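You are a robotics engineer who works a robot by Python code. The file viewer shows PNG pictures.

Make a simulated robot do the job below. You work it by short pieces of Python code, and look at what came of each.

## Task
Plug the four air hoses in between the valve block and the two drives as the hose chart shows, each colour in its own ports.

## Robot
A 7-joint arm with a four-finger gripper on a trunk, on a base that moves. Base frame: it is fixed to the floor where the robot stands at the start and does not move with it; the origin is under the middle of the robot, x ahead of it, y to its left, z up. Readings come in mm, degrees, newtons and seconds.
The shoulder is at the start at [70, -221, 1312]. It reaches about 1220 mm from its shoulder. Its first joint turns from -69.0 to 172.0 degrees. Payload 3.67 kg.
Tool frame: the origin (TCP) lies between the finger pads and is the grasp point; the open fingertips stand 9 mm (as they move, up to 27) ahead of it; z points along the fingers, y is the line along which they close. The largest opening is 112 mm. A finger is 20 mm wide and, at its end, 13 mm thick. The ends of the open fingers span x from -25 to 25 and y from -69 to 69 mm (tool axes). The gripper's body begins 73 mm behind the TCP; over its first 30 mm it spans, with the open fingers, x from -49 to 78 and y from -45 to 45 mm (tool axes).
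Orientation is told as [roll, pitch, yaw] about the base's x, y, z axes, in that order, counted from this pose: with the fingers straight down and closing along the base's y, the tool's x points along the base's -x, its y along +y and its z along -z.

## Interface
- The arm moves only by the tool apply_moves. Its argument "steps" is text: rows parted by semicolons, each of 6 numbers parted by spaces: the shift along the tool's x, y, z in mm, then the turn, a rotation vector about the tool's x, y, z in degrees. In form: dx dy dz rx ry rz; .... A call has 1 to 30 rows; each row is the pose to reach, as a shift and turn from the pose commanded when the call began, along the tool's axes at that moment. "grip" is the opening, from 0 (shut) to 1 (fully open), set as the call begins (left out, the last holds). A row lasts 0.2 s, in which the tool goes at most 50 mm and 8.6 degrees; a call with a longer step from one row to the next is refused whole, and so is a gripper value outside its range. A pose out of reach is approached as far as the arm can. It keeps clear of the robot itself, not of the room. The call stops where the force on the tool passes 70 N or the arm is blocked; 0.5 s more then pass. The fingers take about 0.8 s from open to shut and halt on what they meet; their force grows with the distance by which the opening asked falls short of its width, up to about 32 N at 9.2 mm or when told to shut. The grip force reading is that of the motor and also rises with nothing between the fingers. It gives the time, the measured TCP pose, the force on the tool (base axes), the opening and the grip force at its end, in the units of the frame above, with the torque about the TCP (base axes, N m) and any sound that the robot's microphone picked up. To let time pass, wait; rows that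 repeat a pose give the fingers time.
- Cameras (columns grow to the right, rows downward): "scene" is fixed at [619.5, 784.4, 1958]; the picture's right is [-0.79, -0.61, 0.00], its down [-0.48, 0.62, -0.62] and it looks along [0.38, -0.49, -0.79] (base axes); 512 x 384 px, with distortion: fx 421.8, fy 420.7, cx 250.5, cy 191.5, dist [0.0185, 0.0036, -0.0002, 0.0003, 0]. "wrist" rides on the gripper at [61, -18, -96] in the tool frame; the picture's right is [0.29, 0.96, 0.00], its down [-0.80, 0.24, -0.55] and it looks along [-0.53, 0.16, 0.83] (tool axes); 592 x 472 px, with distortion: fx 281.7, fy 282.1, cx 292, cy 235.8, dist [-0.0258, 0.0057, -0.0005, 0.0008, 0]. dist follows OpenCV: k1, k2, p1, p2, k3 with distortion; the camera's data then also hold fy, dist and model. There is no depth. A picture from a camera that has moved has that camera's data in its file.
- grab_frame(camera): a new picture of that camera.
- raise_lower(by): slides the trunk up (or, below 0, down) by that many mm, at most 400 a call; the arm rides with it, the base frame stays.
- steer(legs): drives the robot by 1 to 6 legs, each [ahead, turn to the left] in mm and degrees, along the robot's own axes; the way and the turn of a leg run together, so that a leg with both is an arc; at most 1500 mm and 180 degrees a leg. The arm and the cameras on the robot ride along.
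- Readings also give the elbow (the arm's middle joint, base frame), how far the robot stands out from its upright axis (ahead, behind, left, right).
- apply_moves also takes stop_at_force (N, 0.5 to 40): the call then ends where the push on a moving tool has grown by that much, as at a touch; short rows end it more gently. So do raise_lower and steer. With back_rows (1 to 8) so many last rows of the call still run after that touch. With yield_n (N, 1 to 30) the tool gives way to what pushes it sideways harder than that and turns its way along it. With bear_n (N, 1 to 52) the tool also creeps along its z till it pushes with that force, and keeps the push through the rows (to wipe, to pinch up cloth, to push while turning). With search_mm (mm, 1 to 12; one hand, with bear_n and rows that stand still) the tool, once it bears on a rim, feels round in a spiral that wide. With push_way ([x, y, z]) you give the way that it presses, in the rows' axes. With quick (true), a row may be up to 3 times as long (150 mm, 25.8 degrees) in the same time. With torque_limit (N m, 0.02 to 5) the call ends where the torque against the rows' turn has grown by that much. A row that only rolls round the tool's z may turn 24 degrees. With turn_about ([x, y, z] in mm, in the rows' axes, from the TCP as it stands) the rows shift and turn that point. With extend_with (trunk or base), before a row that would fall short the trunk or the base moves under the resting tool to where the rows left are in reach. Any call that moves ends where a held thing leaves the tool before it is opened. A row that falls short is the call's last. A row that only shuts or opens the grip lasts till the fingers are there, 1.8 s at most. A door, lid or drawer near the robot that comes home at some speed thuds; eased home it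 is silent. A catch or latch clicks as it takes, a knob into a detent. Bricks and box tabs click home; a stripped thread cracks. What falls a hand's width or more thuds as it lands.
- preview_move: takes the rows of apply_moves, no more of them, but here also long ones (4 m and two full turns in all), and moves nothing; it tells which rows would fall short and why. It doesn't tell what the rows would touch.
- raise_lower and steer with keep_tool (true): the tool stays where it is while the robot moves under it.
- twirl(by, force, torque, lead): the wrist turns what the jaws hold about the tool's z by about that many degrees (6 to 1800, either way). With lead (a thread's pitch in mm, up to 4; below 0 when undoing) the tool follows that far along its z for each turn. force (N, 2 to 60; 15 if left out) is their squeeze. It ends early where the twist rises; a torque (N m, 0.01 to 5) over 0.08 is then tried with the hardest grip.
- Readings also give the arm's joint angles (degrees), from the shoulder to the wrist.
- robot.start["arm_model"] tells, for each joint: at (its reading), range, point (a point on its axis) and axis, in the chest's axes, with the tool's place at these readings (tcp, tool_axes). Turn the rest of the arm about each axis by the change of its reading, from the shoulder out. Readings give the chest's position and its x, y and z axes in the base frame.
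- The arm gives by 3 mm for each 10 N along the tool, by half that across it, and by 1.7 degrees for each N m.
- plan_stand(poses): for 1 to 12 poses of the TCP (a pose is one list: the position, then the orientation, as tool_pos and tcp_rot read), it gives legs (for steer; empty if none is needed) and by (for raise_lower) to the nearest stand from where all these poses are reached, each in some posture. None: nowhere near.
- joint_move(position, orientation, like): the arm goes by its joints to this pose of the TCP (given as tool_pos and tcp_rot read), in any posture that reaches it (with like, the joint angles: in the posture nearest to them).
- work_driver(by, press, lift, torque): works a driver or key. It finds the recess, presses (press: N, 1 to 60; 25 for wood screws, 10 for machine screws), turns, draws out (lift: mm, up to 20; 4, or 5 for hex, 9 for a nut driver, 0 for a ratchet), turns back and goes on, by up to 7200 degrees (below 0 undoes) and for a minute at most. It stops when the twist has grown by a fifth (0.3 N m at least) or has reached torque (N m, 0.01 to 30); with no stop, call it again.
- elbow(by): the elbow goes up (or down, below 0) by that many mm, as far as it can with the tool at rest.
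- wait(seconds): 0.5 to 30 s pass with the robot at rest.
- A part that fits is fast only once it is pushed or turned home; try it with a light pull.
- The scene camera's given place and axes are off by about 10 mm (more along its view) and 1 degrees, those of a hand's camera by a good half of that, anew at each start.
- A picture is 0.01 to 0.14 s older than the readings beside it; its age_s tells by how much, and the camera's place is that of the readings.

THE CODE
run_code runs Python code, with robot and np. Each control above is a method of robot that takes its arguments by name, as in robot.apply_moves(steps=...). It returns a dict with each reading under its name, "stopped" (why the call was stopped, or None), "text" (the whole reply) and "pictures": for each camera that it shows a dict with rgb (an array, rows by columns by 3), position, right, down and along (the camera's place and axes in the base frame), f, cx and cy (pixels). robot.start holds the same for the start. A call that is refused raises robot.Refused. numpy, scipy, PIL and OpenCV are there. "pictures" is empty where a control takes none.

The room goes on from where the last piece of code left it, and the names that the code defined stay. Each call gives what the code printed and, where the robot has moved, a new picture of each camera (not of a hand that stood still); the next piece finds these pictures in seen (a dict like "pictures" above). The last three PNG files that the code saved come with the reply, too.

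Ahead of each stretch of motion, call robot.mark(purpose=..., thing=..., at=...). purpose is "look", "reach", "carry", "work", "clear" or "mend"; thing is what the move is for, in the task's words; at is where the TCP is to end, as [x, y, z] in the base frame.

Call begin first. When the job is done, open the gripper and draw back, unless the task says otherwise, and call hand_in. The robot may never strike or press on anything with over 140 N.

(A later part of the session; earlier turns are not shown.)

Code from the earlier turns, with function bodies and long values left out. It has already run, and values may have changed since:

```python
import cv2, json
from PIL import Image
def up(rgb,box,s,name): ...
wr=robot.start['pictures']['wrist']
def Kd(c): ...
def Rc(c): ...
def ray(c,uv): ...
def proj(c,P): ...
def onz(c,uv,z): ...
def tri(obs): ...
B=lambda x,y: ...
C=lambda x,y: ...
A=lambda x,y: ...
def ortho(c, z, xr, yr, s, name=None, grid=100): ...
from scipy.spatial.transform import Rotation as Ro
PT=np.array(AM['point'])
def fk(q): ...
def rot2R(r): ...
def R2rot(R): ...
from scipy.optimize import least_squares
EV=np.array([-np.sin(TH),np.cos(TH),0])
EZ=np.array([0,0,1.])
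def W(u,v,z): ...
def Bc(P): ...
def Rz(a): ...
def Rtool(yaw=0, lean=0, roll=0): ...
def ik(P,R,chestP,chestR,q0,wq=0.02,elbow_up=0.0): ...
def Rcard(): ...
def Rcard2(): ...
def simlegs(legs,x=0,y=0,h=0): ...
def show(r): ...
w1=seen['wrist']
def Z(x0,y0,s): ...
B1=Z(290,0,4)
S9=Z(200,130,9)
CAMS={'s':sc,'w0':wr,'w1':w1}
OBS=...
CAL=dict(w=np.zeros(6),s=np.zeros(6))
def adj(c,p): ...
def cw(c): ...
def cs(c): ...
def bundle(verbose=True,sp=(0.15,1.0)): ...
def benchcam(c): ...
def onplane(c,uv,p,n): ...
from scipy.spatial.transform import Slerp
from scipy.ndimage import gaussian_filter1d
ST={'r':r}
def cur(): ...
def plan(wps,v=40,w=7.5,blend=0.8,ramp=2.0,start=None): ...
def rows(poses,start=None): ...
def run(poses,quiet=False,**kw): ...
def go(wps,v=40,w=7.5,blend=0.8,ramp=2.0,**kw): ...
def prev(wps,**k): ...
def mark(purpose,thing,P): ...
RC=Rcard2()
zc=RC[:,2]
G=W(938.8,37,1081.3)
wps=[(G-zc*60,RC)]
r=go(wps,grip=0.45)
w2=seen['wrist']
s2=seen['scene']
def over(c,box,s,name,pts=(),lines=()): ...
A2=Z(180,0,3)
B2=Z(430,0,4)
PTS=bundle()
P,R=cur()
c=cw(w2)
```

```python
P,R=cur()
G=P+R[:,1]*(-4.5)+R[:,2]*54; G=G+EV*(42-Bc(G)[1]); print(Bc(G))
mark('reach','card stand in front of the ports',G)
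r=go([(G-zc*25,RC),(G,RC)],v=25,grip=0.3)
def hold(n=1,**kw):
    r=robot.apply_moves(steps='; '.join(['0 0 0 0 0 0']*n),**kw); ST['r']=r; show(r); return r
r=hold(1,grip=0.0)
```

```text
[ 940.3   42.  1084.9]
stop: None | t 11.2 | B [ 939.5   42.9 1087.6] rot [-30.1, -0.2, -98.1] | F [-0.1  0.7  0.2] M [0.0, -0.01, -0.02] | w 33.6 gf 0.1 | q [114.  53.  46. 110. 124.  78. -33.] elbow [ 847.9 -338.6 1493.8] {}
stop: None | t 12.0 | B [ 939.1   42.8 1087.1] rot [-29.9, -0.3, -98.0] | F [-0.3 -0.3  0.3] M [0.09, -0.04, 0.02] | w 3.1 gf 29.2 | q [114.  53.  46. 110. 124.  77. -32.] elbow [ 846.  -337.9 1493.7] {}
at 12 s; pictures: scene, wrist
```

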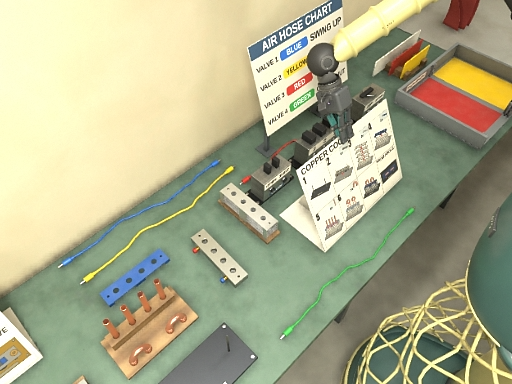

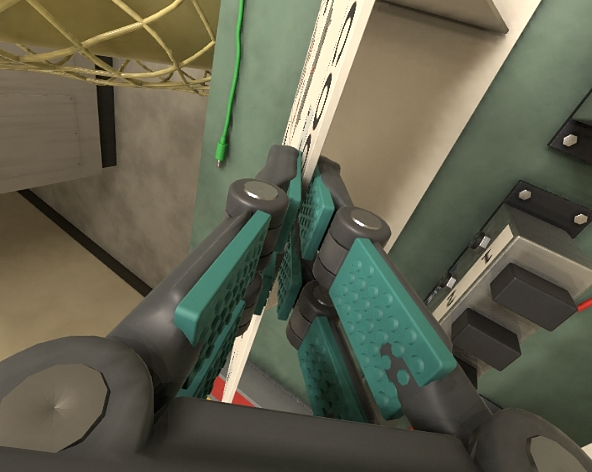

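```python
w3=seen['wrist']; CAMS['w3']=w3
CARD0=cur()
P,R=cur()
mark('carry','card stand in front of the ports',P+W(-54,213,0))
r=go([(P+W(-2,0,9),R)],v=3,ramp=0.5,stop_at_force=10)
print(r['text'])
```

```text
stop: None | t 13.3 | B [ 938.    42.1 1095.3] rot [-29.6, -0.3, -98.1] | F [ 0.1  0.3 -2. ] M [-0.01, -0.17, 0.03] | w 3.1 gf 28.7 | q [115.  53.  46. 110. 124.  78. -32.] elbow [ 842.8 -341.  1496.8] {}
time: 13.3
tool_pos: [935.2, -84.0, 1095.3]
tcp_rot: [-29.6, -0.3, -98.1]
ft_force: [0.1, 0.3, -2.0]
moment: [-0.01, -0.17, 0.03]
width: 3.1
grip_force: 28.7
joint angles: [115.0, 53.3, 46.3, 110.5, 124.2, 77.9, -32.1]
elbow: [789.5, -450.8, 1496.8]
joints allow a turn about the tool's z of: [230.0, -140.0]
trunk travel left (down, up): [-829.0, 11.0]
robot x, y, heading: [316.8, 104.3, 9.3]
stands out: [757.0, 280.0, 300.0, 722.0]
chest position: [314.7, 104.3, 1380.6]
chest axes: [[0.9871, 0.1598, -0.0003], [-0.1598, 0.9871, 0.0007], [0.0004, -0.0006, 1.0]]
at 13 s; pictures: scene, wrist
```

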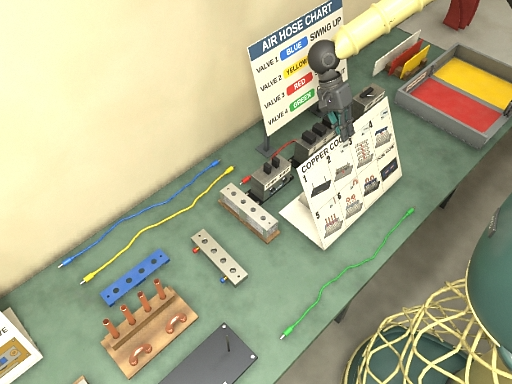

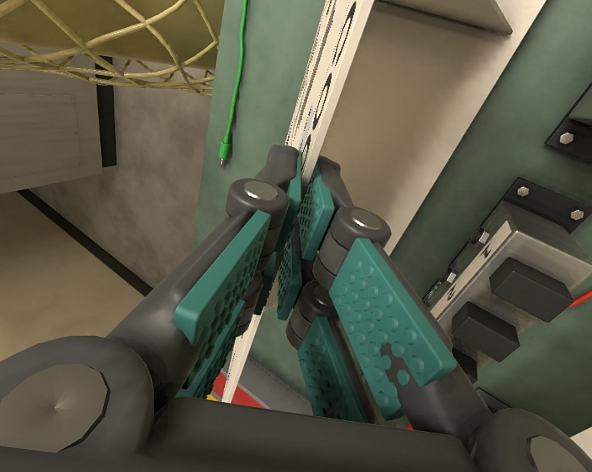

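```python
P0c,R0c=CARD0
Rx=lambda a:Ro.from_euler('x',a,degrees=True).as_matrix()
Ry=lambda a:Ro.from_euler('y',a,degrees=True).as_matrix()
Rk=R0c@Rx(0.9)
r=go([(P0c+W(-55,15,10),Rk),(P0c+W(-55,205,9),Rk)],v=22,blend=0.6)
s=robot.grab_frame(camera='scene')['pictures']['scene']
ortho(benchcam(cs(s)),828,(600,1100),(-100,650),2,'a.png',grid=50);
```

```text
stop: None | t 16.6 | B [ 883.9  248.8 1095.9] rot [-30.9, -0.3, -98.0] | F [ 0.   1.4 -3. ] M [0.01, -0.23, 0.0] | w 3.1 gf 28.9 | q [109.  34.  54. 108. 132.  69. -20.] elbow [ 917.8 -172.3 1508.6] {}
at 17 s; pictures: scene, wrist, a.png
```

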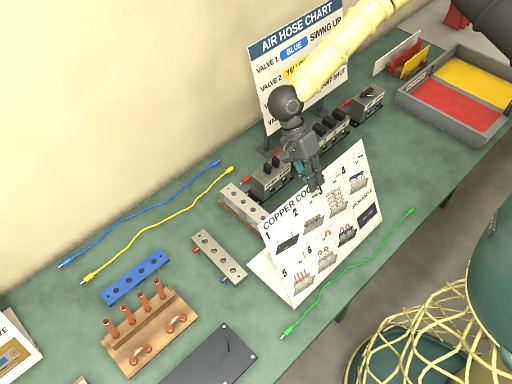

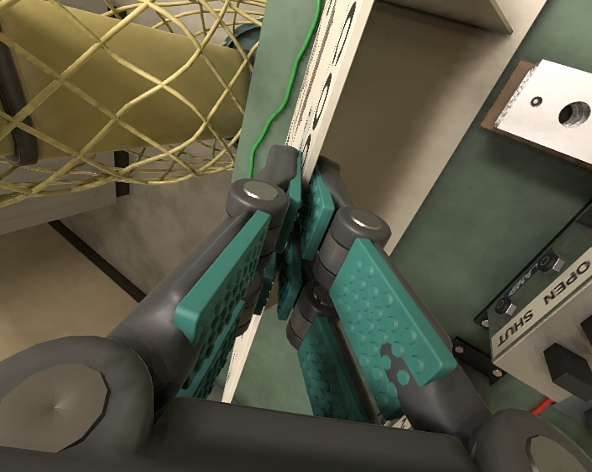

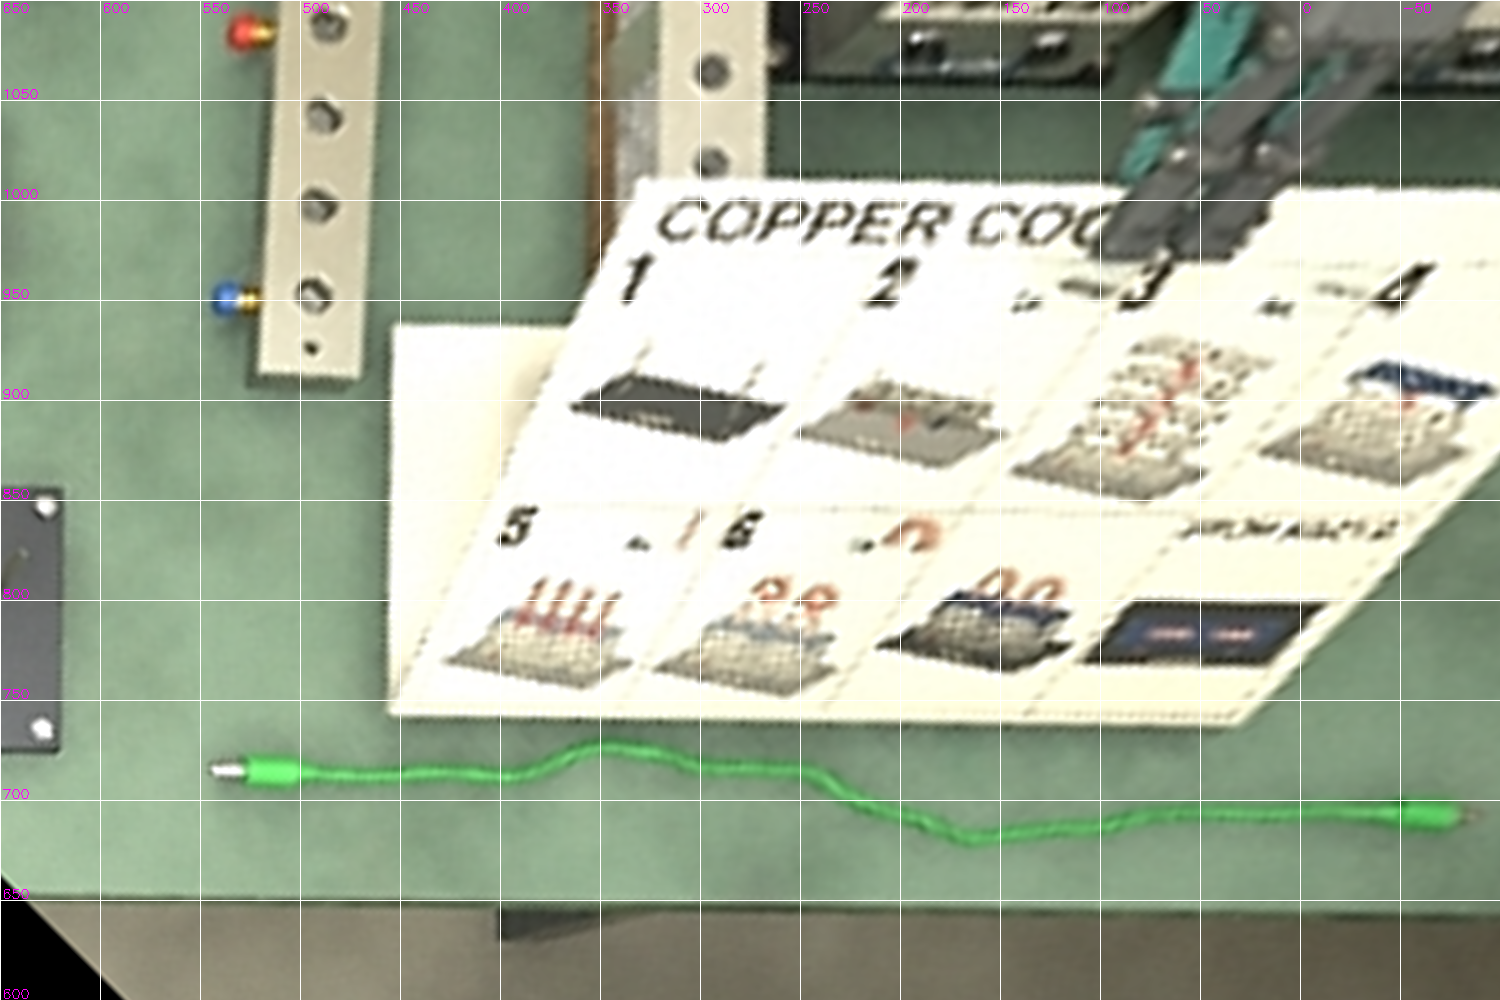

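```python
w4=seen['wrist']; CAMS['w4']=w4
P,R=cur()
Pd=P.copy(); Pd[2]=P0c[2]-0.5
r=go([(Pd,R0c)],v=5,ramp=1)
CARD1=cur()
gR=W(691,-57,836)
mark('clear','card stand in front of the ports',Pd-zc*55)
r=hold(1,grip=0.3)
Rg=Rtool(-90)
wps=[(Pd-zc*60,R0c),(W(870,-30,1150),R0c@Rx(-12)),(W(720,-50,1040),Rg),(W(691,-45,925),Rg)]
prev(wps)
```

```text
stop: None | t 17.7 | B [ 882.9  248.2 1087.3] rot [-30.5, -0.3, -97.9] | F [-0.3 -0.4 -0.6] M [0.01, -0.02, -0.08] | w 3.1 gf 29.3 | q [109.  33.  54. 108. 131.  68. -19.] elbow [ 919.9 -170.5 1503.6] {}
stop: None | t 18.2 | B [ 882.4  248.5 1087. ] rot [-30.3, -0.5, -98.0] | F [ 1.3 -0.3  0. ] M [0.01, 0.01, 0.0] | w 33.8 gf 0.1 | q [109.  33.  54. 108. 131.  68. -19.] elbow [ 922.1 -167.3 1506.4] {}
19 rows: would fall short: row 14, 15, 16, 17, 18, 19 (row 14: joint 4 at its end (1 is at the shoulder); short by 34.0 mm and 3.0 degrees; the last pose is in reach with the trunk moved by -550.0 mm; with extend_with the robot looks for a place from which the rows are in reach)
at 18 s; pictures: scene, wrist
```

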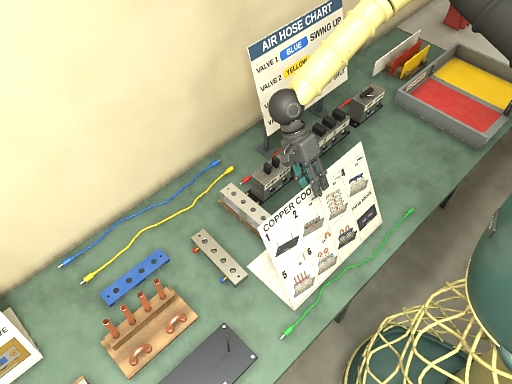

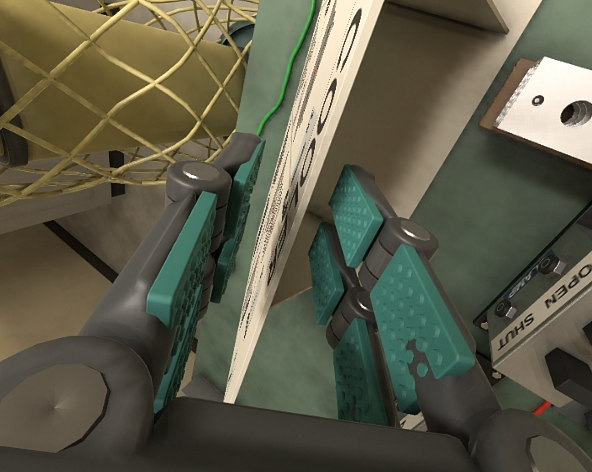

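```python
for q4 in (5,30,130,138,141,144):
    q=np.zeros(7); q[3]=q4; T,p=fk(q); print(q4,np.linalg.norm(p[5]-p[1]).round())
def chest():
    r=ST['r']; return np.array(r['chest position']),np.array(r['chest axes']).T
cP,cR=chest(); SH=cP+cR@PT[1]; print('shoulder',Bc(SH))
for wps in ([(Pd-zc*60,R0c),(W(880,-60,1150),R0c@Rx(-12)),(W(770,-230,1000),Rg),(W(691,-170,900),Rg),(W(691,-80,880),Rg),(W(691,-45,855),Rg)],
            [(Pd-zc*60,R0c),(W(880,-20,1150),R0c@Rx(-12)),(W(830,-60,1000),Rg),(W(740,-55,910),Rg),(W(695,-45,880),Rg),(W(691,-45,855),Rg)]):
    prev(wps)
    q=np.array(ST['r']['joint angles'])
    for p,R in plan(wps)[::3]:
        q,e,pp=ik(p,R,cP,cR,q); print(Bc(p),q.round(),round(e,1),Bc(pp[3]).round(),np.linalg.norm(pp[5]-SH).round())
```

```text
5 1002.0
30 985.0
130 490.0
138 428.0
141 405.0
144 381.0
shoulder [ 428.3  -44.2 1382.2]
25 rows: every row is in reach
[ 887.1  247.9 1094.8] [109.  33.  54. 108. 131.  69. -20.] 0.0 [ 918. -170. 1510.] 648.0
[ 907.4  191.8 1140.3] [115.  40.  53. 111. 130.  73. -21.] 0.0 [ 891. -229. 1536.] 630.0
[ 894.9   75.8 1145. ] [121.  53.  48. 120. 121.  75. -23.] 0.0 [ 829. -342. 1531.] 568.0
[ 880.4  -39.  1145.9] [127.  70.  44. 126. 111.  82. -26.] 0.0 [ 738. -451. 1485.] 523.0
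[ 837.3 -126.1 1091.7] [127.  88.  42. 133.  93.  87. -29.] 0.0 [ 625. -527. 1385.] 464.0
[ 785.8 -203.  1021.7] [119. 108.  45. 138.  74.  87. -38.] 0.0 [ 473. -556. 1294.] 424.0
[ 725.  -195.4  943. ] [117. 113.  33. 141.  59.  79. -37.] 5.6 [ 424. -553. 1270.] 405.0
[ 691.3 -114.5  887.1] [100.  84.  29. 141.  48.  59.  -6.] 16.4 [ 648. -517. 1362.] 405.0
[691. -45. 855.] [ 87.  68.  37. 141.  41.  59.  14.] 1.3 [ 768. -438. 1343.] 405.0
20 rows: every row is in reach
[ 887.1  247.9 1094.8] [109.  33.  54. 108. 131.  69. -20.] 0.0 [ 918. -170. 1510.] 648.0
[ 906.5  192.2 1140.6] [115.  40.  53. 111. 130.  73. -21.] 0.0 [ 891. -229. 1537.] 628.0
[ 892.2   76.6 1145.9] [121.  54.  48. 120. 120.  74. -22.] 0.0 [ 828. -343. 1533.] 562.0
[ 873.   -20.9 1126.9] [126.  68.  43. 128. 107.  77. -23.] 0.0 [ 750. -440. 1490.] 506.0
[ 836.6  -52.5 1025.1] [120.  75.  37. 136.  81.  69. -14.] 0.0 [ 718. -475. 1436.] 443.0
[765.7 -56.2 936.3] [107.  74.  33. 141.  59.  62.  -1.] 0.0 [ 729. -470. 1401.] 405.0
[695.3 -45.8 862.8] [ 91.  68.  34. 141.  42.  59.  14.] 4.0 [ 772. -435. 1355.] 405.0
at 18 s; pictures: scene, wrist
```

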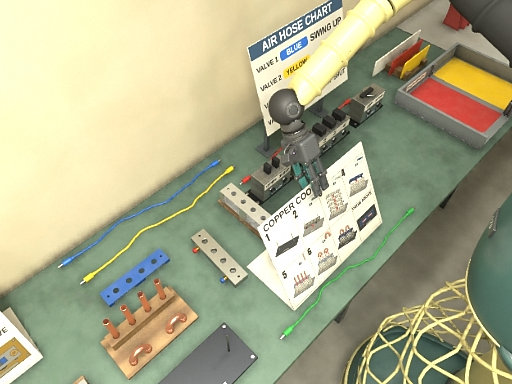

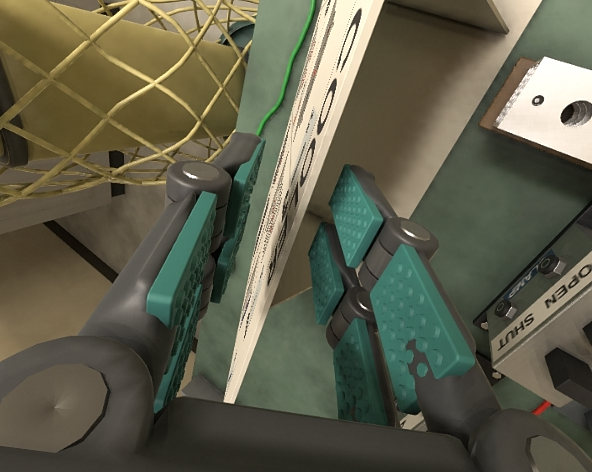

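```python
w5=seen['wrist']; CAMS['w5']=w5
mark('reach','green hose, right plug',W(691,-45,856))
r=go([(Pd-zc*60,R0c),(W(885,-35,1150),R0c@Rx(-12)),(W(835,-70,1000),Rg),(W(735,-55,905),Rg)])
w6=robot.grab_frame(camera='wrist')['pictures']['wrist']; CAMS['w6']=w6
```

```text
stop: None | t 22.5 | B [737.3 -54.7 903.6] rot [0.2, 0.2, -97.4] | F [ 0.3 -0.4 -0.6] M [0.01, -0.01, -0.03] | w 33.8 gf 0.0 | q [104.  71.  29. 142.  51.  58.   7.] elbow [ 753.1 -451.2 1395.5] {}
at 22 s; pictures: scene, wrist
```

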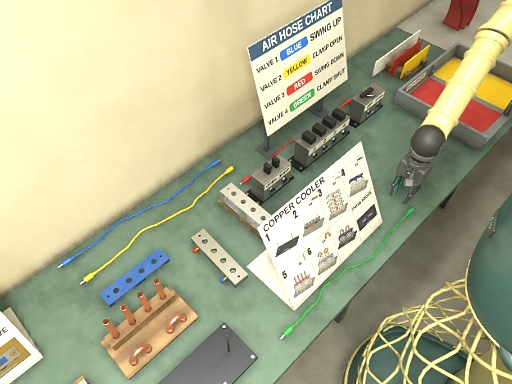

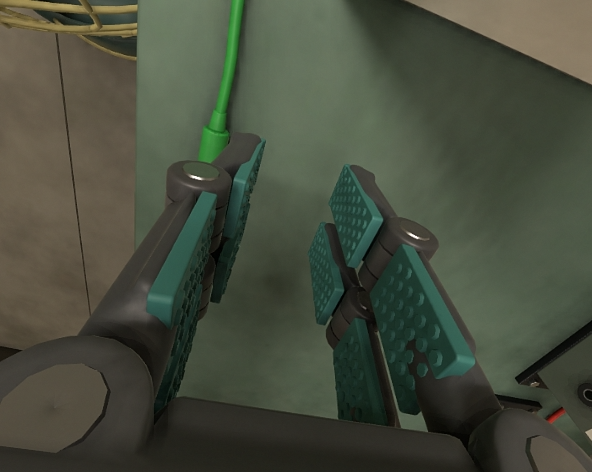

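```python
def sheet(items,name,cols=None):
    ims=[]
    for c,box,s in items:
        x0,y0,x1,y1=box
        ims.append(cv2.resize(c['rgb'][y0:y1,x0:x1],None,fx=s,fy=s,interpolation=cv2.INTER_CUBIC))
    H=max(i.shape[0] for i in ims)
    Image.fromarray(np.concatenate([np.pad(i,((0,H-i.shape[0]),(0,0),(0,0))) for i in ims],1)).save(name)
sheet([(w1,(480,0,540,70),10),(w6,(190,100,250,170),10)],'a.png')
sheet([(w3,(200,125,245,175),14)],'b.png')
for i,c in enumerate((w1,w6)):
    ortho(benchcam(cw(c)),835,(660,720),(-100,-10),10,None,grid=10)
im=np.concatenate([ortho(benchcam(cw(c)),835,(670,715),(-100,-10),9,None,grid=10) for c in (w1,w3,w6)],0); Image.fromarray(im).save('c.png')
```

```text
at 22 s; pictures: a.png, b.png, c.png
```

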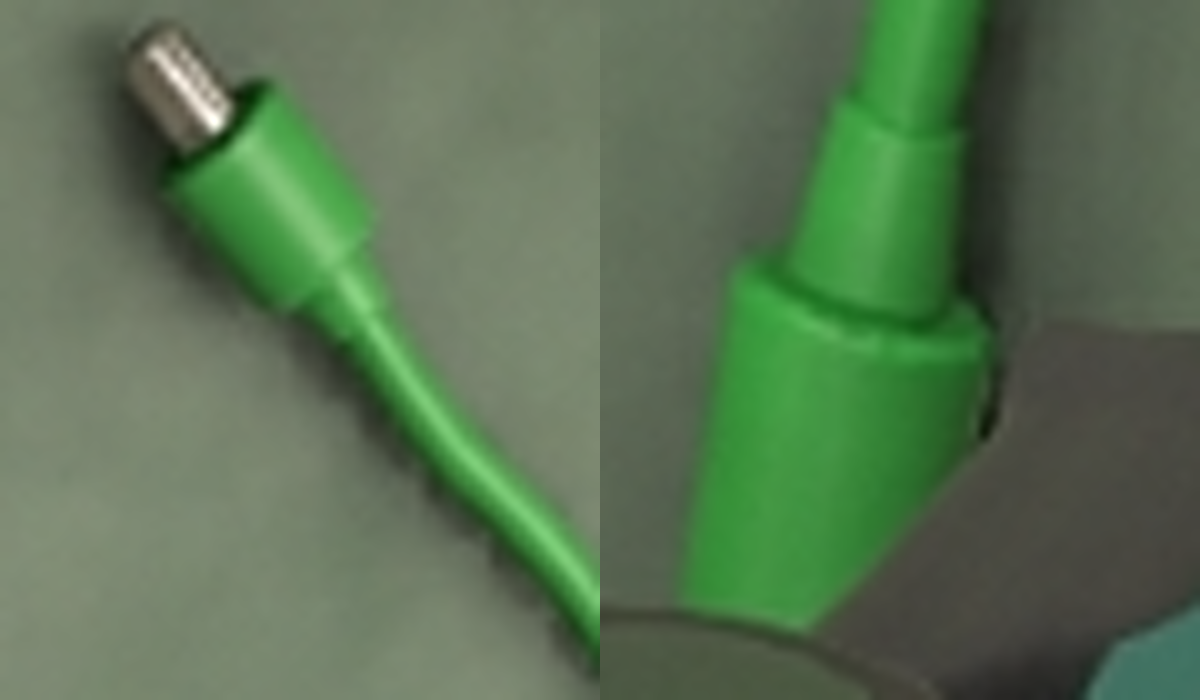

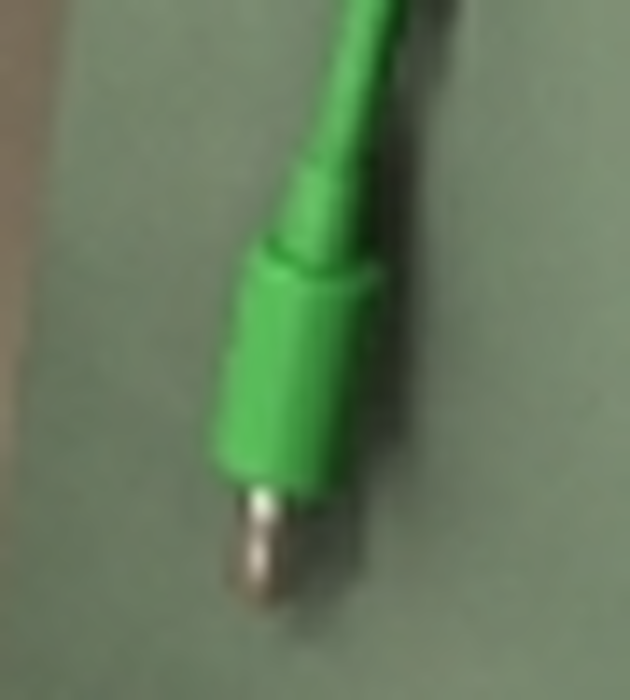

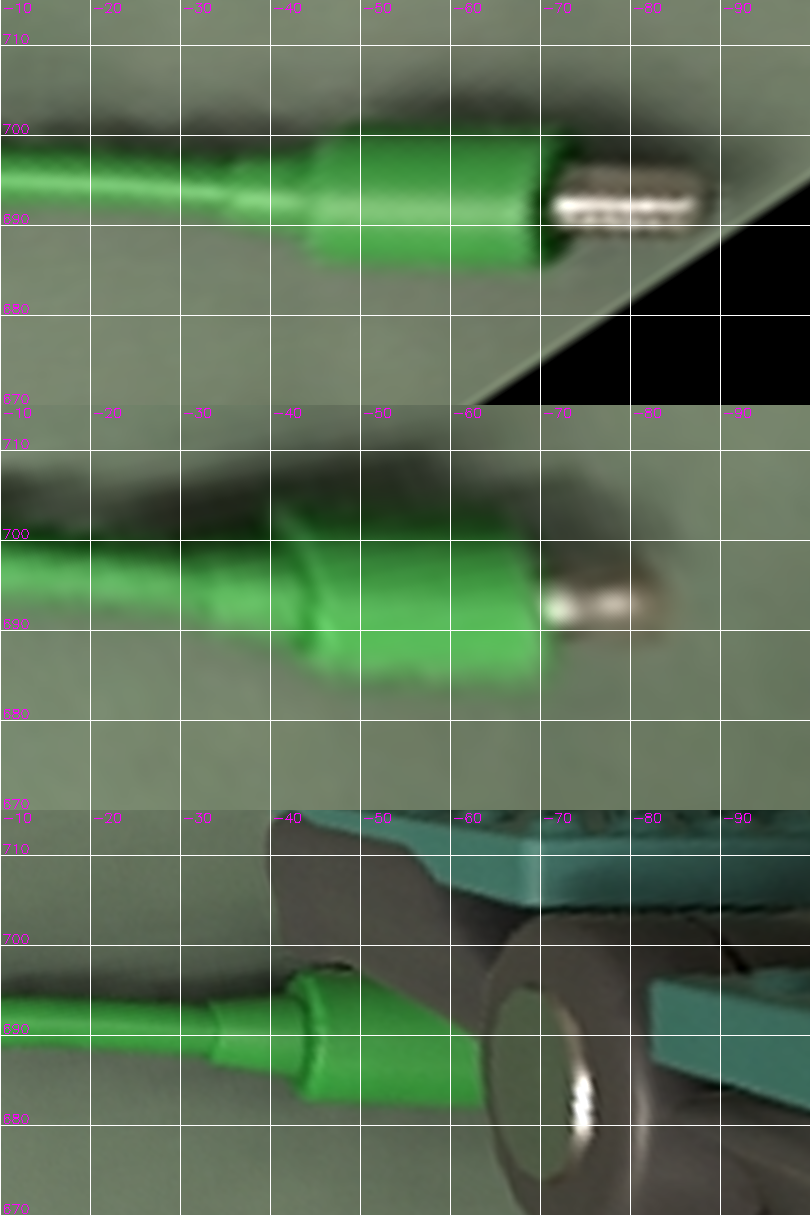

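```python
Rg=Rtool(-91.5)
r=go([(W(696,-43,882),Rg),(W(690.5,-41.5,861),Rg)],v=20,blend=0.5)
w7=robot.grab_frame(camera='wrist')['pictures']['wrist']; CAMS['w7']=w7
ortho(benchcam(cw(w7)),833,(660,720),(-100,-10),10,'a.png',grid=10);
```

```text
stop: None | t 23.9 | B [690.1 -41.3 860.6] rot [0.2, -0.1, -99.0] | F [-0.8 -0.4 -0.1] M [0.01, -0.03, -0.01] | w 33.8 gf 0.1 | q [ 93.  65.  30. 142.  40.  58.  20.] elbow [ 788.8 -421.9 1360.8] {}
at 24 s; pictures: scene, wrist, a.png
```

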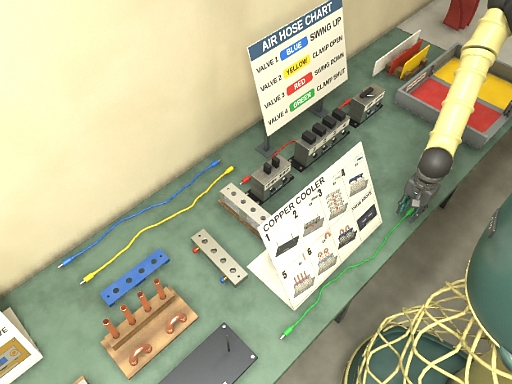

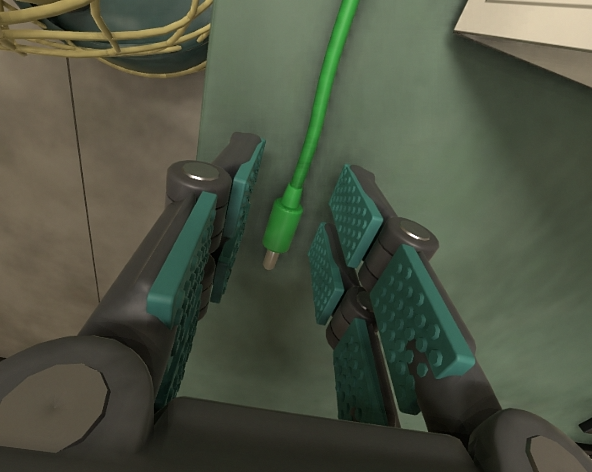

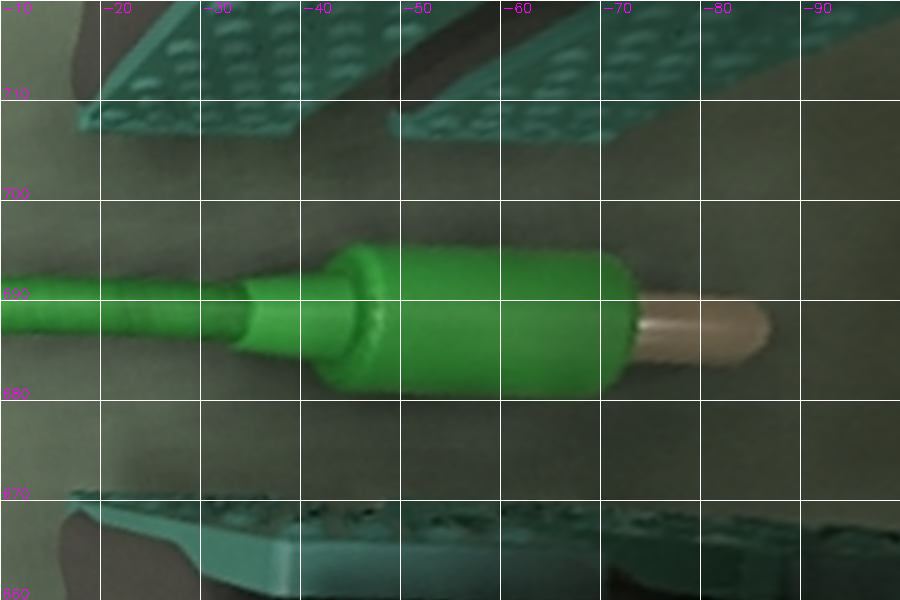

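```python
sheet([(w1,(380,200,470,300),7),(w1,(110,100,170,230),6)],'a.png')
sheet([(w2,(315,160,385,280),7),(w7,(295,150,365,270),7),(w3,(280,150,340,270),7)],'b.png')
sheet([(w2,(210,120,260,240),7),(w7,(225,120,280,240),7)],'c.png')
```

```text
at 24 s; pictures: a.png, b.png, c.png
```

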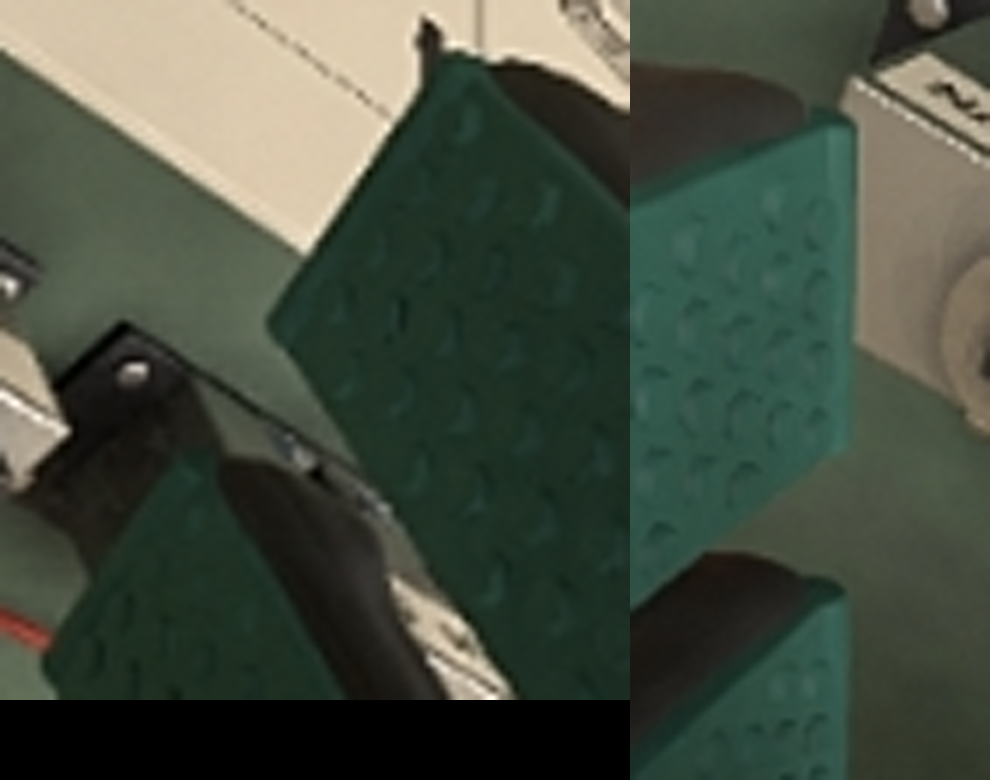

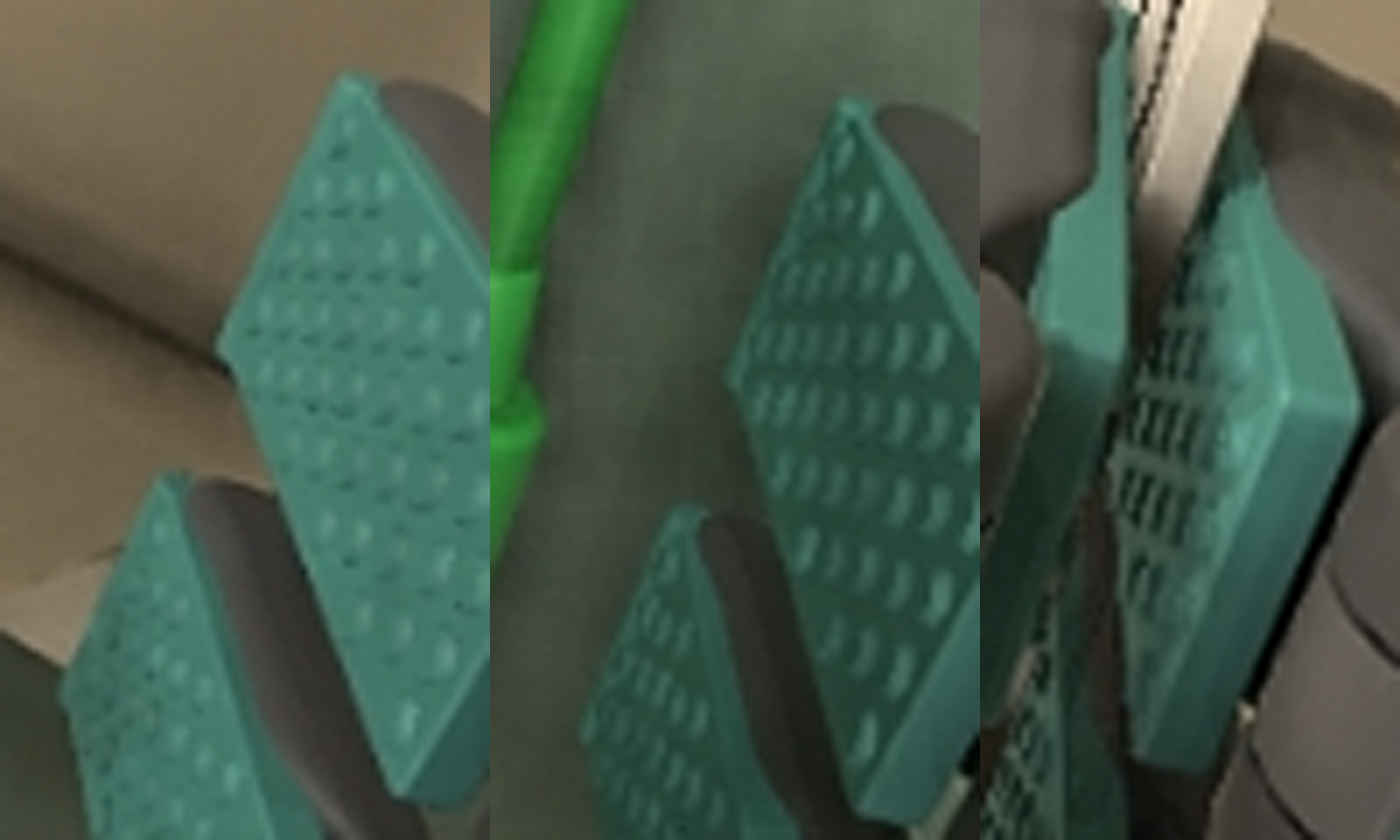

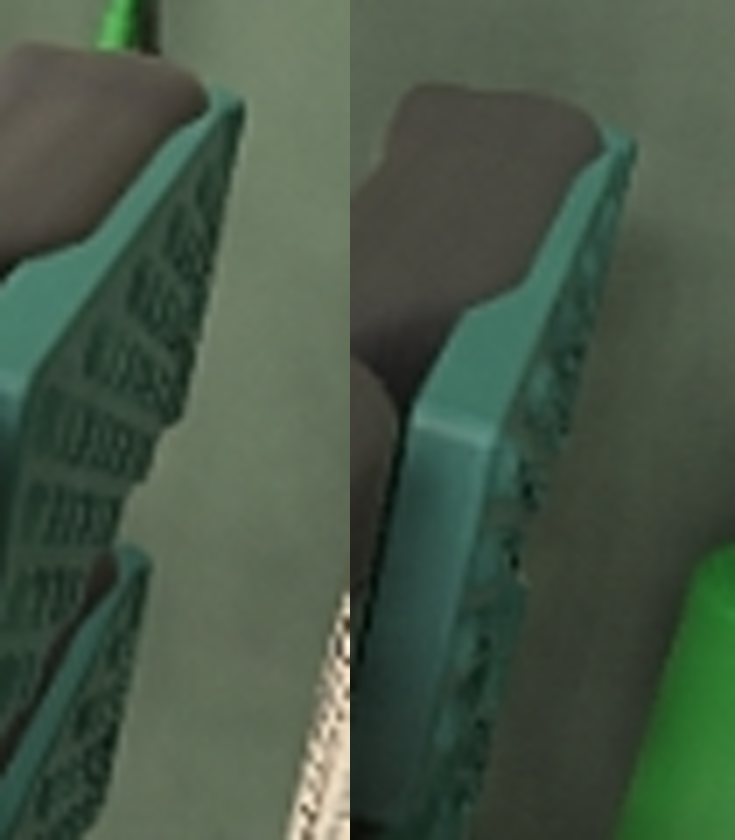

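```python
P,R=cur()
TC=dict(w7); 
TC['position']=R.T@(w7['position']-P)
for k in ('right','down','along'): TC[k]=R.T@w7[k]
print(TC['position'],np.round(Rc(TC),3).tolist())
a1=Z(380,200,7); a2=lambda x,y:Z(110,100,6)(x-630,y)
b1=Z(315,160,7); b2=lambda x,y:Z(295,150,7)(x-490,y); c1=Z(210,120,7); c2=lambda x,y:Z(225,120,7)(x-350,y)
PADS=[(0,25,1,a1(443,52)),(0,5,1,a1(266,325)),(0,-5,1,a1(180,455)),(0,-25,1,a1(42,662)),(0,25,-1,a2(856,122)),(0,5,-1,a2(853,448)),(0,-5,-1,a2(847,592)),
(1,25,1,b1(343,73)),(1,5,1,b1(217,350)),(1,-5,1,b1(165,476)),(1,-25,1,b1(58,695)),(1,25,-1,c1(245,100)),(1,5,-1,c1(182,420)),(1,-5,-1,c1(150,557)),
(2,25,1,b2(842,98)),(2,5,1,b2(727,383)),(2,-5,1,b2(675,508)),(2,-25,1,b2(579,735)),(2,25,-1,c2(637,142))]
WD=[111.9,50.8,33.8]
def f(x):
    c=adj(TC,x[:6]); zs=[9,x[6],x[7]]
    res=[proj(c,[X-np.sign(X-15*np.sign(X))*x[9],s*(WD[i]/2+x[8]),zs[i]])[0]-uv for i,X,s,uv in PADS]
    return np.r_[np.ravel(res)/0.4,x[:3]/0.6,x[3:6]/4,x[8]/0.7,x[9]/0.5]
s=least_squares(f,np.r_[np.zeros(6),25,25,0,0]); print(np.round(s.x,2).tolist(),np.abs(s.fun[:38]).max()*0.4)
```

```text
[ 59.8 -18.7 -96.5] [[0.288, 0.958, -0.001], [-0.799, 0.239, -0.552], [-0.529, 0.16, 0.834]]
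[-0.24, 0.09, 0.08, 2.09, -0.52, 7.7, 25.85, 26.53, 0.42, 0.07] 0.7058846768883882
at 24 s; pictures: none, as the robot has not moved
```

```python
for c,p,ro in ((wr,[495.4,-571.4,1151.5],[0,0.1,-0.1]),(w1,[893.8,-374.3,1225.3],[-0.1,0,9.2]),(w3,CARD0[0],R2rot(CARD0[1])),(w7,P,R2rot(R))):
    Rr=rot2R(ro); print(Rr.T@(c['position']-np.array(p)),np.round(Rc(c)@Rr,3).tolist())
TC['position']=np.array([60.5,-18,-96.])
def bundle(verbose=True,sp=(0.15,0.8)):
    names=list(OBS); used={k for n in names for k,_ in OBS[n]}; wn=[k for k in CAMS if k!='s' and k in used]
    X0=np.array([tri([(cs(CAMS[k]) if k=='s' else cw(CAMS[k]),uv) for k,uv in OBS[n]])[0] for n in names])
    def f(x):
        pw,ps=x[:6],x[6:12]; g=x[12:15]; pe=x[15:15+6*len(wn)].reshape(-1,6); X=x[15+6*len(wn):].reshape(-1,3)
        cams={'s':adj(CAMS['s'],ps)}
        for k,e in zip(wn,pe): cams[k]=adj(CAMS[k],pw+e)
        res=[]
        for n,P in zip(names,X):
            for k,uv in OBS[n]: res+=list((proj(cams[k],P)[0]-uv)/0.5)
        c=adj(TC,pw); zs=[9,g[0],g[1]]
        rp=proj(c,[[X_,s*(WD[i]/2+g[2]),zs[i]] for i,X_,s,uv in PADS])-np.array([p[3] for p in PADS])
        return np.r_[res,rp.ravel()/1.0,(g[:2]-[26,26.7])/0.5,g[2]/0.7,pw[:3]/0.6,pw[3:]/[4,4,7],ps[:3]/1,ps[3:]/[8,8,15],(pe[:,:3]/sp[0]).ravel(),(pe[:,3:]/sp[1]).ravel()]
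    s=least_squares(f,np.r_[CAL['w'],CAL['s'],26,26.7,0,np.zeros(6*len(wn)),X0.ravel()],loss='soft_l1',f_scale=2)
    CAL['w']=s.x[:6]; CAL['s']=s.x[6:12]
    X=s.x[15+6*len(wn):].reshape(-1,3); i=0; out={}
    for n,P in zip(names,X):
        m=2*len(OBS[n]); out[n]=P
        if verbose: print(n,Bc(P),np.abs(s.fun[i:i+m]).max().round(1)*0.5)
        i+=m
    print('cal',np.round(CAL['w'],2).tolist(),np.round(CAL['s'],2).tolist(),s.x[12:15])
    return out
OBS['g_relief']=[('w1',Z(480,0,10)(362,322)),('w6',Z(190,100,10)(903-600,112)),('w3',Z(200,125,14)(332,165))]
PTS=bundle()
```

```text
[ 59.3 -17.4 -95.2] [[0.289, 0.957, -0.001], [-0.796, 0.24, -0.556], [-0.532, 0.161, 0.831]]
[ 60.1 -18.  -95.2] [[0.287, 0.958, 0.001], [-0.797, 0.239, -0.555], [-0.532, 0.158, 0.832]]
[ 61.8 -18.4 -94.5] [[0.287, 0.958, -0.001], [-0.798, 0.239, -0.554], [-0.53, 0.16, 0.833]]
[ 59.8 -18.7 -96.5] [[0.288, 0.958, -0.001], [-0.799, 0.239, -0.552], [-0.529, 0.16, 0.834]]
sw_bFR [1058.4 -423.   830.2] 0.25
sw_bFL [1060.1 -262.7  830.9] 0.1
va_bFR [1060.5 -208.1  830.7] 0.05
va_bBR [1111.1 -208.6  831. ] 0.3
sw_tFR [1050.7 -406.4  917.4] 0.65
sw_tFL [1050.9 -278.7  919.2] 0.95
sw_tBL [1111.2 -279.3  913.7] 0.75
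va_tFR [1052.8 -190.7  918.9] 0.3
va_tBR [1107.5 -192.9  921.4] 0.25
va_tFL [1054.2   34.9  921.2] 0.55
sw_lR [1048.4 -404.1  885.7] 0.05
sw_lL [1050.5 -281.8  884. ] 0.1
va_lR [1050.6 -189.4  886.5] 0.05
DOWN [1039.9 -373.6  869.7] 0.2
UP [1041.9 -313.4  868.7] 0.25
V4 [1043.3 -159.5  869.1] 0.05
V3 [1045.4 -105.4  869.5] 0.15
card_RR [ 982.1 -166.9  822.6] 0.15
card_FR [ 790.3 -166.9  823.6] 0.4
card_TR [ 941.6 -168.4 1085.6] 0.75
card_FL [791.8 252.1 830.1] 0.6
gR_tip [689.7 -86.  828.6] 0.1
yR_tip [1237.2  207.2  831.8] 0.15
cl_bFR [1063.4  105.1  833.8] 0.4
chart_BR [1147.1 -288.6  981.6] 0.1
chart_BL [1154.   128.4  983.1] 0.25
va_bFL [1062.7   50.7  833.3] 0.95
va_tBL [1111.3   34.9  921.3] 0.2
cl_tFR [1055.2  121.5  921.2] 0.1
V1 [1045.1    1.   870.8] 0.45
g_relief [692.4 -34.4 828.5] 0.2
cal [0.02, 0.06, 0.06, 1.15, -0.48, 7.54] [1.17, -0.05, -0.35, 4.42, -7.51, -4.26] [25.9 26.6  0.4]
at 24 s; pictures: none, as the robot has not moved
```

```python
ortho(benchcam(cw(w7)),829.5,(670,715),(-100,-10),10,'a.png',grid=10)
P,R=cur()
poses=[(P+np.array([0,0,-d]),R) for d in [3,6]+list(np.arange(7,18,0.8))]
r=run(poses,stop_at_force=2.5); print(r['text'])
```

```text
stop: stopped in row 13: the force on the tool changed by as much as was asked; the commanded pose now lies on the row's line, as far along as the tool got | t 27.0 | B [688.6 -43.1 846. ] rot [0.1, 0.0, -99.0] | F [-0.4 -0.4  1.1] M [-0.02, 0.03, 0.02] | w 33.8 gf 0.1 | q [ 92.  64.  30. 141.  39.  57.  21.] elbow [ 796.  -416.  1354.5] {}
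time: 27.0
tool_pos: [676.6, -135.0, 846.0]
tcp_rot: [0.1, 0.0, -99.0]
ft_force: [-0.4, -0.3, 1.1]
moment: [-0.02, 0.03, 0.02]
width: 33.8
grip_force: 0.1
joint angles: [91.5, 64.2, 30.4, 141.1, 38.6, 57.1, 20.9]
elbow: [733.1, -518.9, 1354.5]
joints allow a turn about the tool's z of: [160.0, -320.0]
trunk travel left (down, up): [-827.0, 13.0]
robot x, y, heading: [316.8, 104.3, 9.3]
stands out: [406.0, 280.0, 300.0, 775.0]
chest position: [314.4, 104.5, 1378.8]
chest axes: [[0.9871, 0.1598, -0.0001], [-0.1598, 0.9871, 0.0005], [0.0002, -0.0005, 1.0]]
stopped in row 13: the force on the tool changed by as much as was asked; the commanded pose now lies on the row's line, as far along as the tool got
time: 27.0
tool_pos: [676.6, -135.0, 846.0]
tcp_rot: [0.1, 0.0, -99.0]
ft_force: [-0.4, -0.3, 1.1]
moment: [-0.02, 0.03, 0.02]
width: 33.8
grip_force: 0.1
joint angles: [91.5, 64.2, 30.4, 141.1, 38.6, 57.1, 20.9]
elbow: [733.1, -518.9, 1354.5]
joints allow a turn about the tool's z of: [160.0, -320.0]
trunk travel left (down, up): [-827.0, 13.0]
robot x, y, heading: [316.8, 104.3, 9.3]
stands out: [406.0, 280.0, 300.0, 775.0]
chest position: [314.4, 104.5, 1378.8]
chest axes: [[0.9871, 0.1598, -0.0001], [-0.1598, 0.9871, 0.0005], [0.0002, -0.0005, 1.0]]
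stopped in row 13: the force on the tool changed by as much as was asked; the commanded pose now lies on the row's line, as far along as the tool got
at 27 s; pictures: scene, wrist, a.png
```

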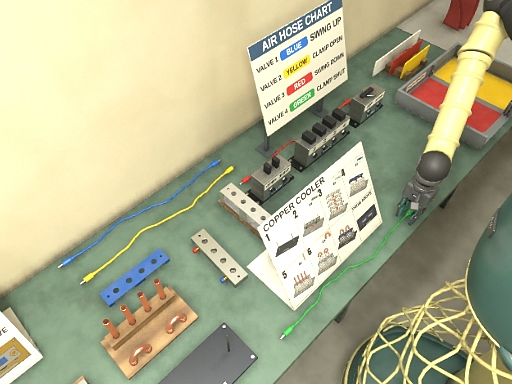

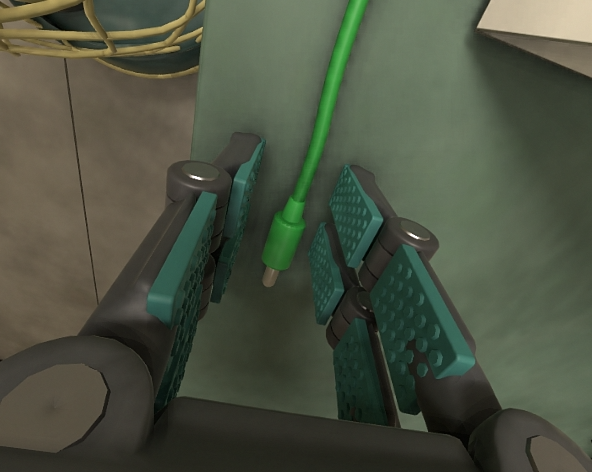

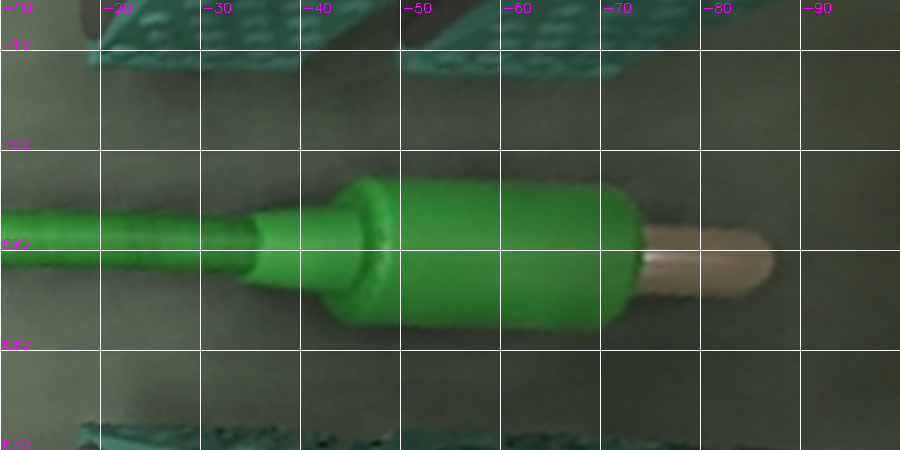

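```python
def tcam(c):
    d=adj(TC,CAL['w']); d['rgb']=c['rgb']; return d
def tortho(c,z=19.3,xr=(-70,30),yr=(-25,25),s=10,name=None,grid=5):
    # picture: right = tool -x (plug's way), up = tool +y
    t=tcam(c); d=dict(t); M=np.array([[0,1,0],[1,0,0],[0,0,-1.]])
    for k in ('position','right','down','along'): d[k]=M@t[k]
    im=ortho(d,-z,yr,xr,s,None,grid=0)
    ov=im.copy()
    for gx in range(int(np.ceil(xr[0]/grid))*grid,int(xr[1])+1,grid):
        k=int((xr[1]-gx)*s); cv2.line(ov,(k,0),(k,im.shape[0]),(255,255,255),1)
    for gy in range(int(np.ceil(yr[0]/grid))*grid,int(yr[1])+1,grid):
        k=int((yr[1]-gy)*s); cv2.line(ov,(0,k),(im.shape[1],k),(255,255,255),1)
    im=cv2.addWeighted(im,0.65,ov,0.35,0)
    for gx in range(int(np.ceil(xr[0]/10))*10,int(xr[1])+1,10): cv2.putText(im,str(gx),(int((xr[1]-gx)*s)+2,12),0,0.45,(255,0,255),1)
    for gy in range(int(np.ceil(yr[0]/10))*10,int(yr[1])+1,10): cv2.putText(im,str(gy),(2,int((yr[1]-gy)*s)-2),0,0.45,(255,0,255),1)
    if name: Image.fromarray(im).save(name)
    return im
w8=seen['wrist']
tortho(w8,name='a.png');
```

```text
at 27 s; pictures: a.png
```

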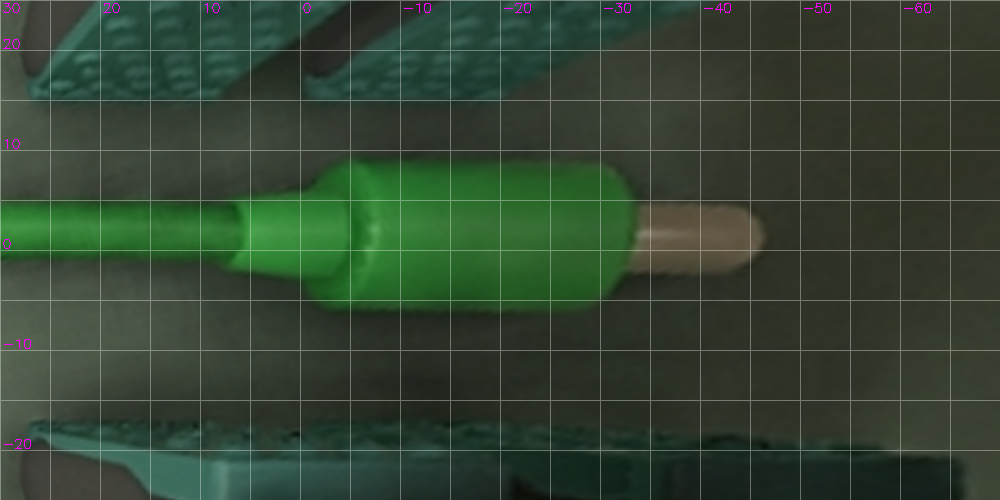

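```python
ZB=820.0
P,R=cur()
r=run([(P+R[:,1]*1.0+EZ*1.2,R)]*4,grip=0.0)
w9=robot.grab_frame(camera='wrist')['pictures']['wrist']
tortho(w9,z=20.3,name='a.png')
wps=[(W(700,-110,866),Rg),(W(750,-300,985),Rg),(W(800,-335,1200),Rtool(-80)),(W(830,-300,1450),Rtool(-20))]
prev(wps,v=45)
```

```text
stop: None | t 27.9 | B [690.4 -41.6 848.3] rot [0.1, 0.0, -99.5] | F [ 0.2 -0.3  0.4] M [-0.01, -0.02, 0.02] | w 14.5 gf 32.3 | q [ 92.  64.  30. 141.  39.  57.  21.] elbow [ 796.3 -416.3 1356.8] {}
22 rows: every row is in reach
at 28 s; pictures: scene, wrist, a.png
```

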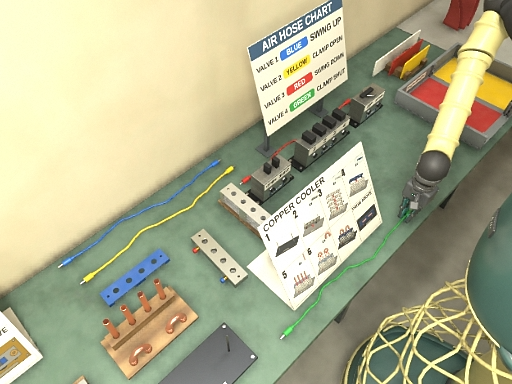

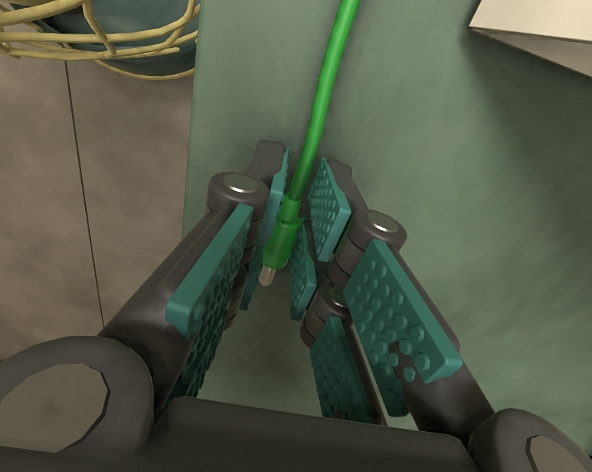

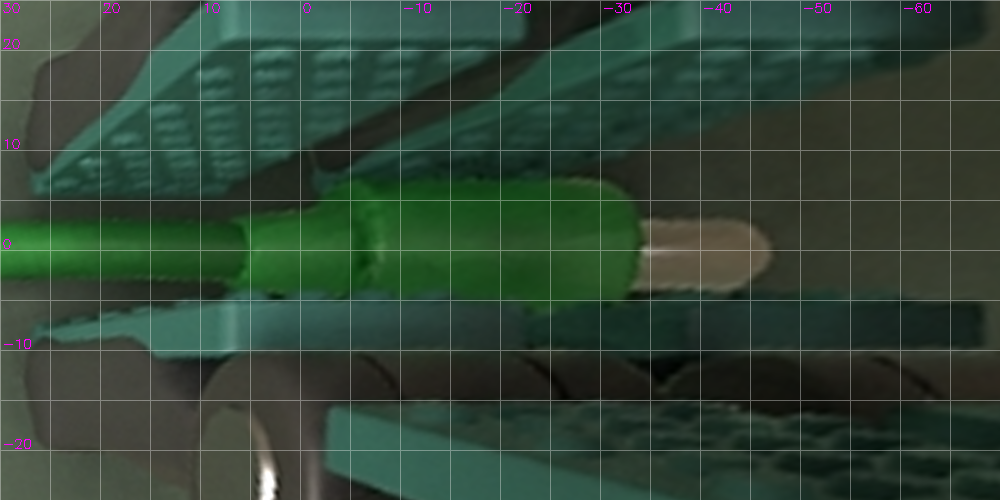

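```python
mark('carry','green hose, first plug to CLAMP SHUT',W(1015,150,889))
r=go(wps,v=42)
```

```text
stop: None | t 33.6 | B [ 834.6 -302.1 1447.9] rot [0.2, -0.1, -27.6] | F [-0.  -0.5 -1.1] M [-0.01, -0.05, 0.01] | w 15.2 gf 31.6 | q [  67.  105.  146.  121.  114.  115. -119.] elbow [ 489.  -559.  1454.3] {}
at 34 s; pictures: scene, wrist
```

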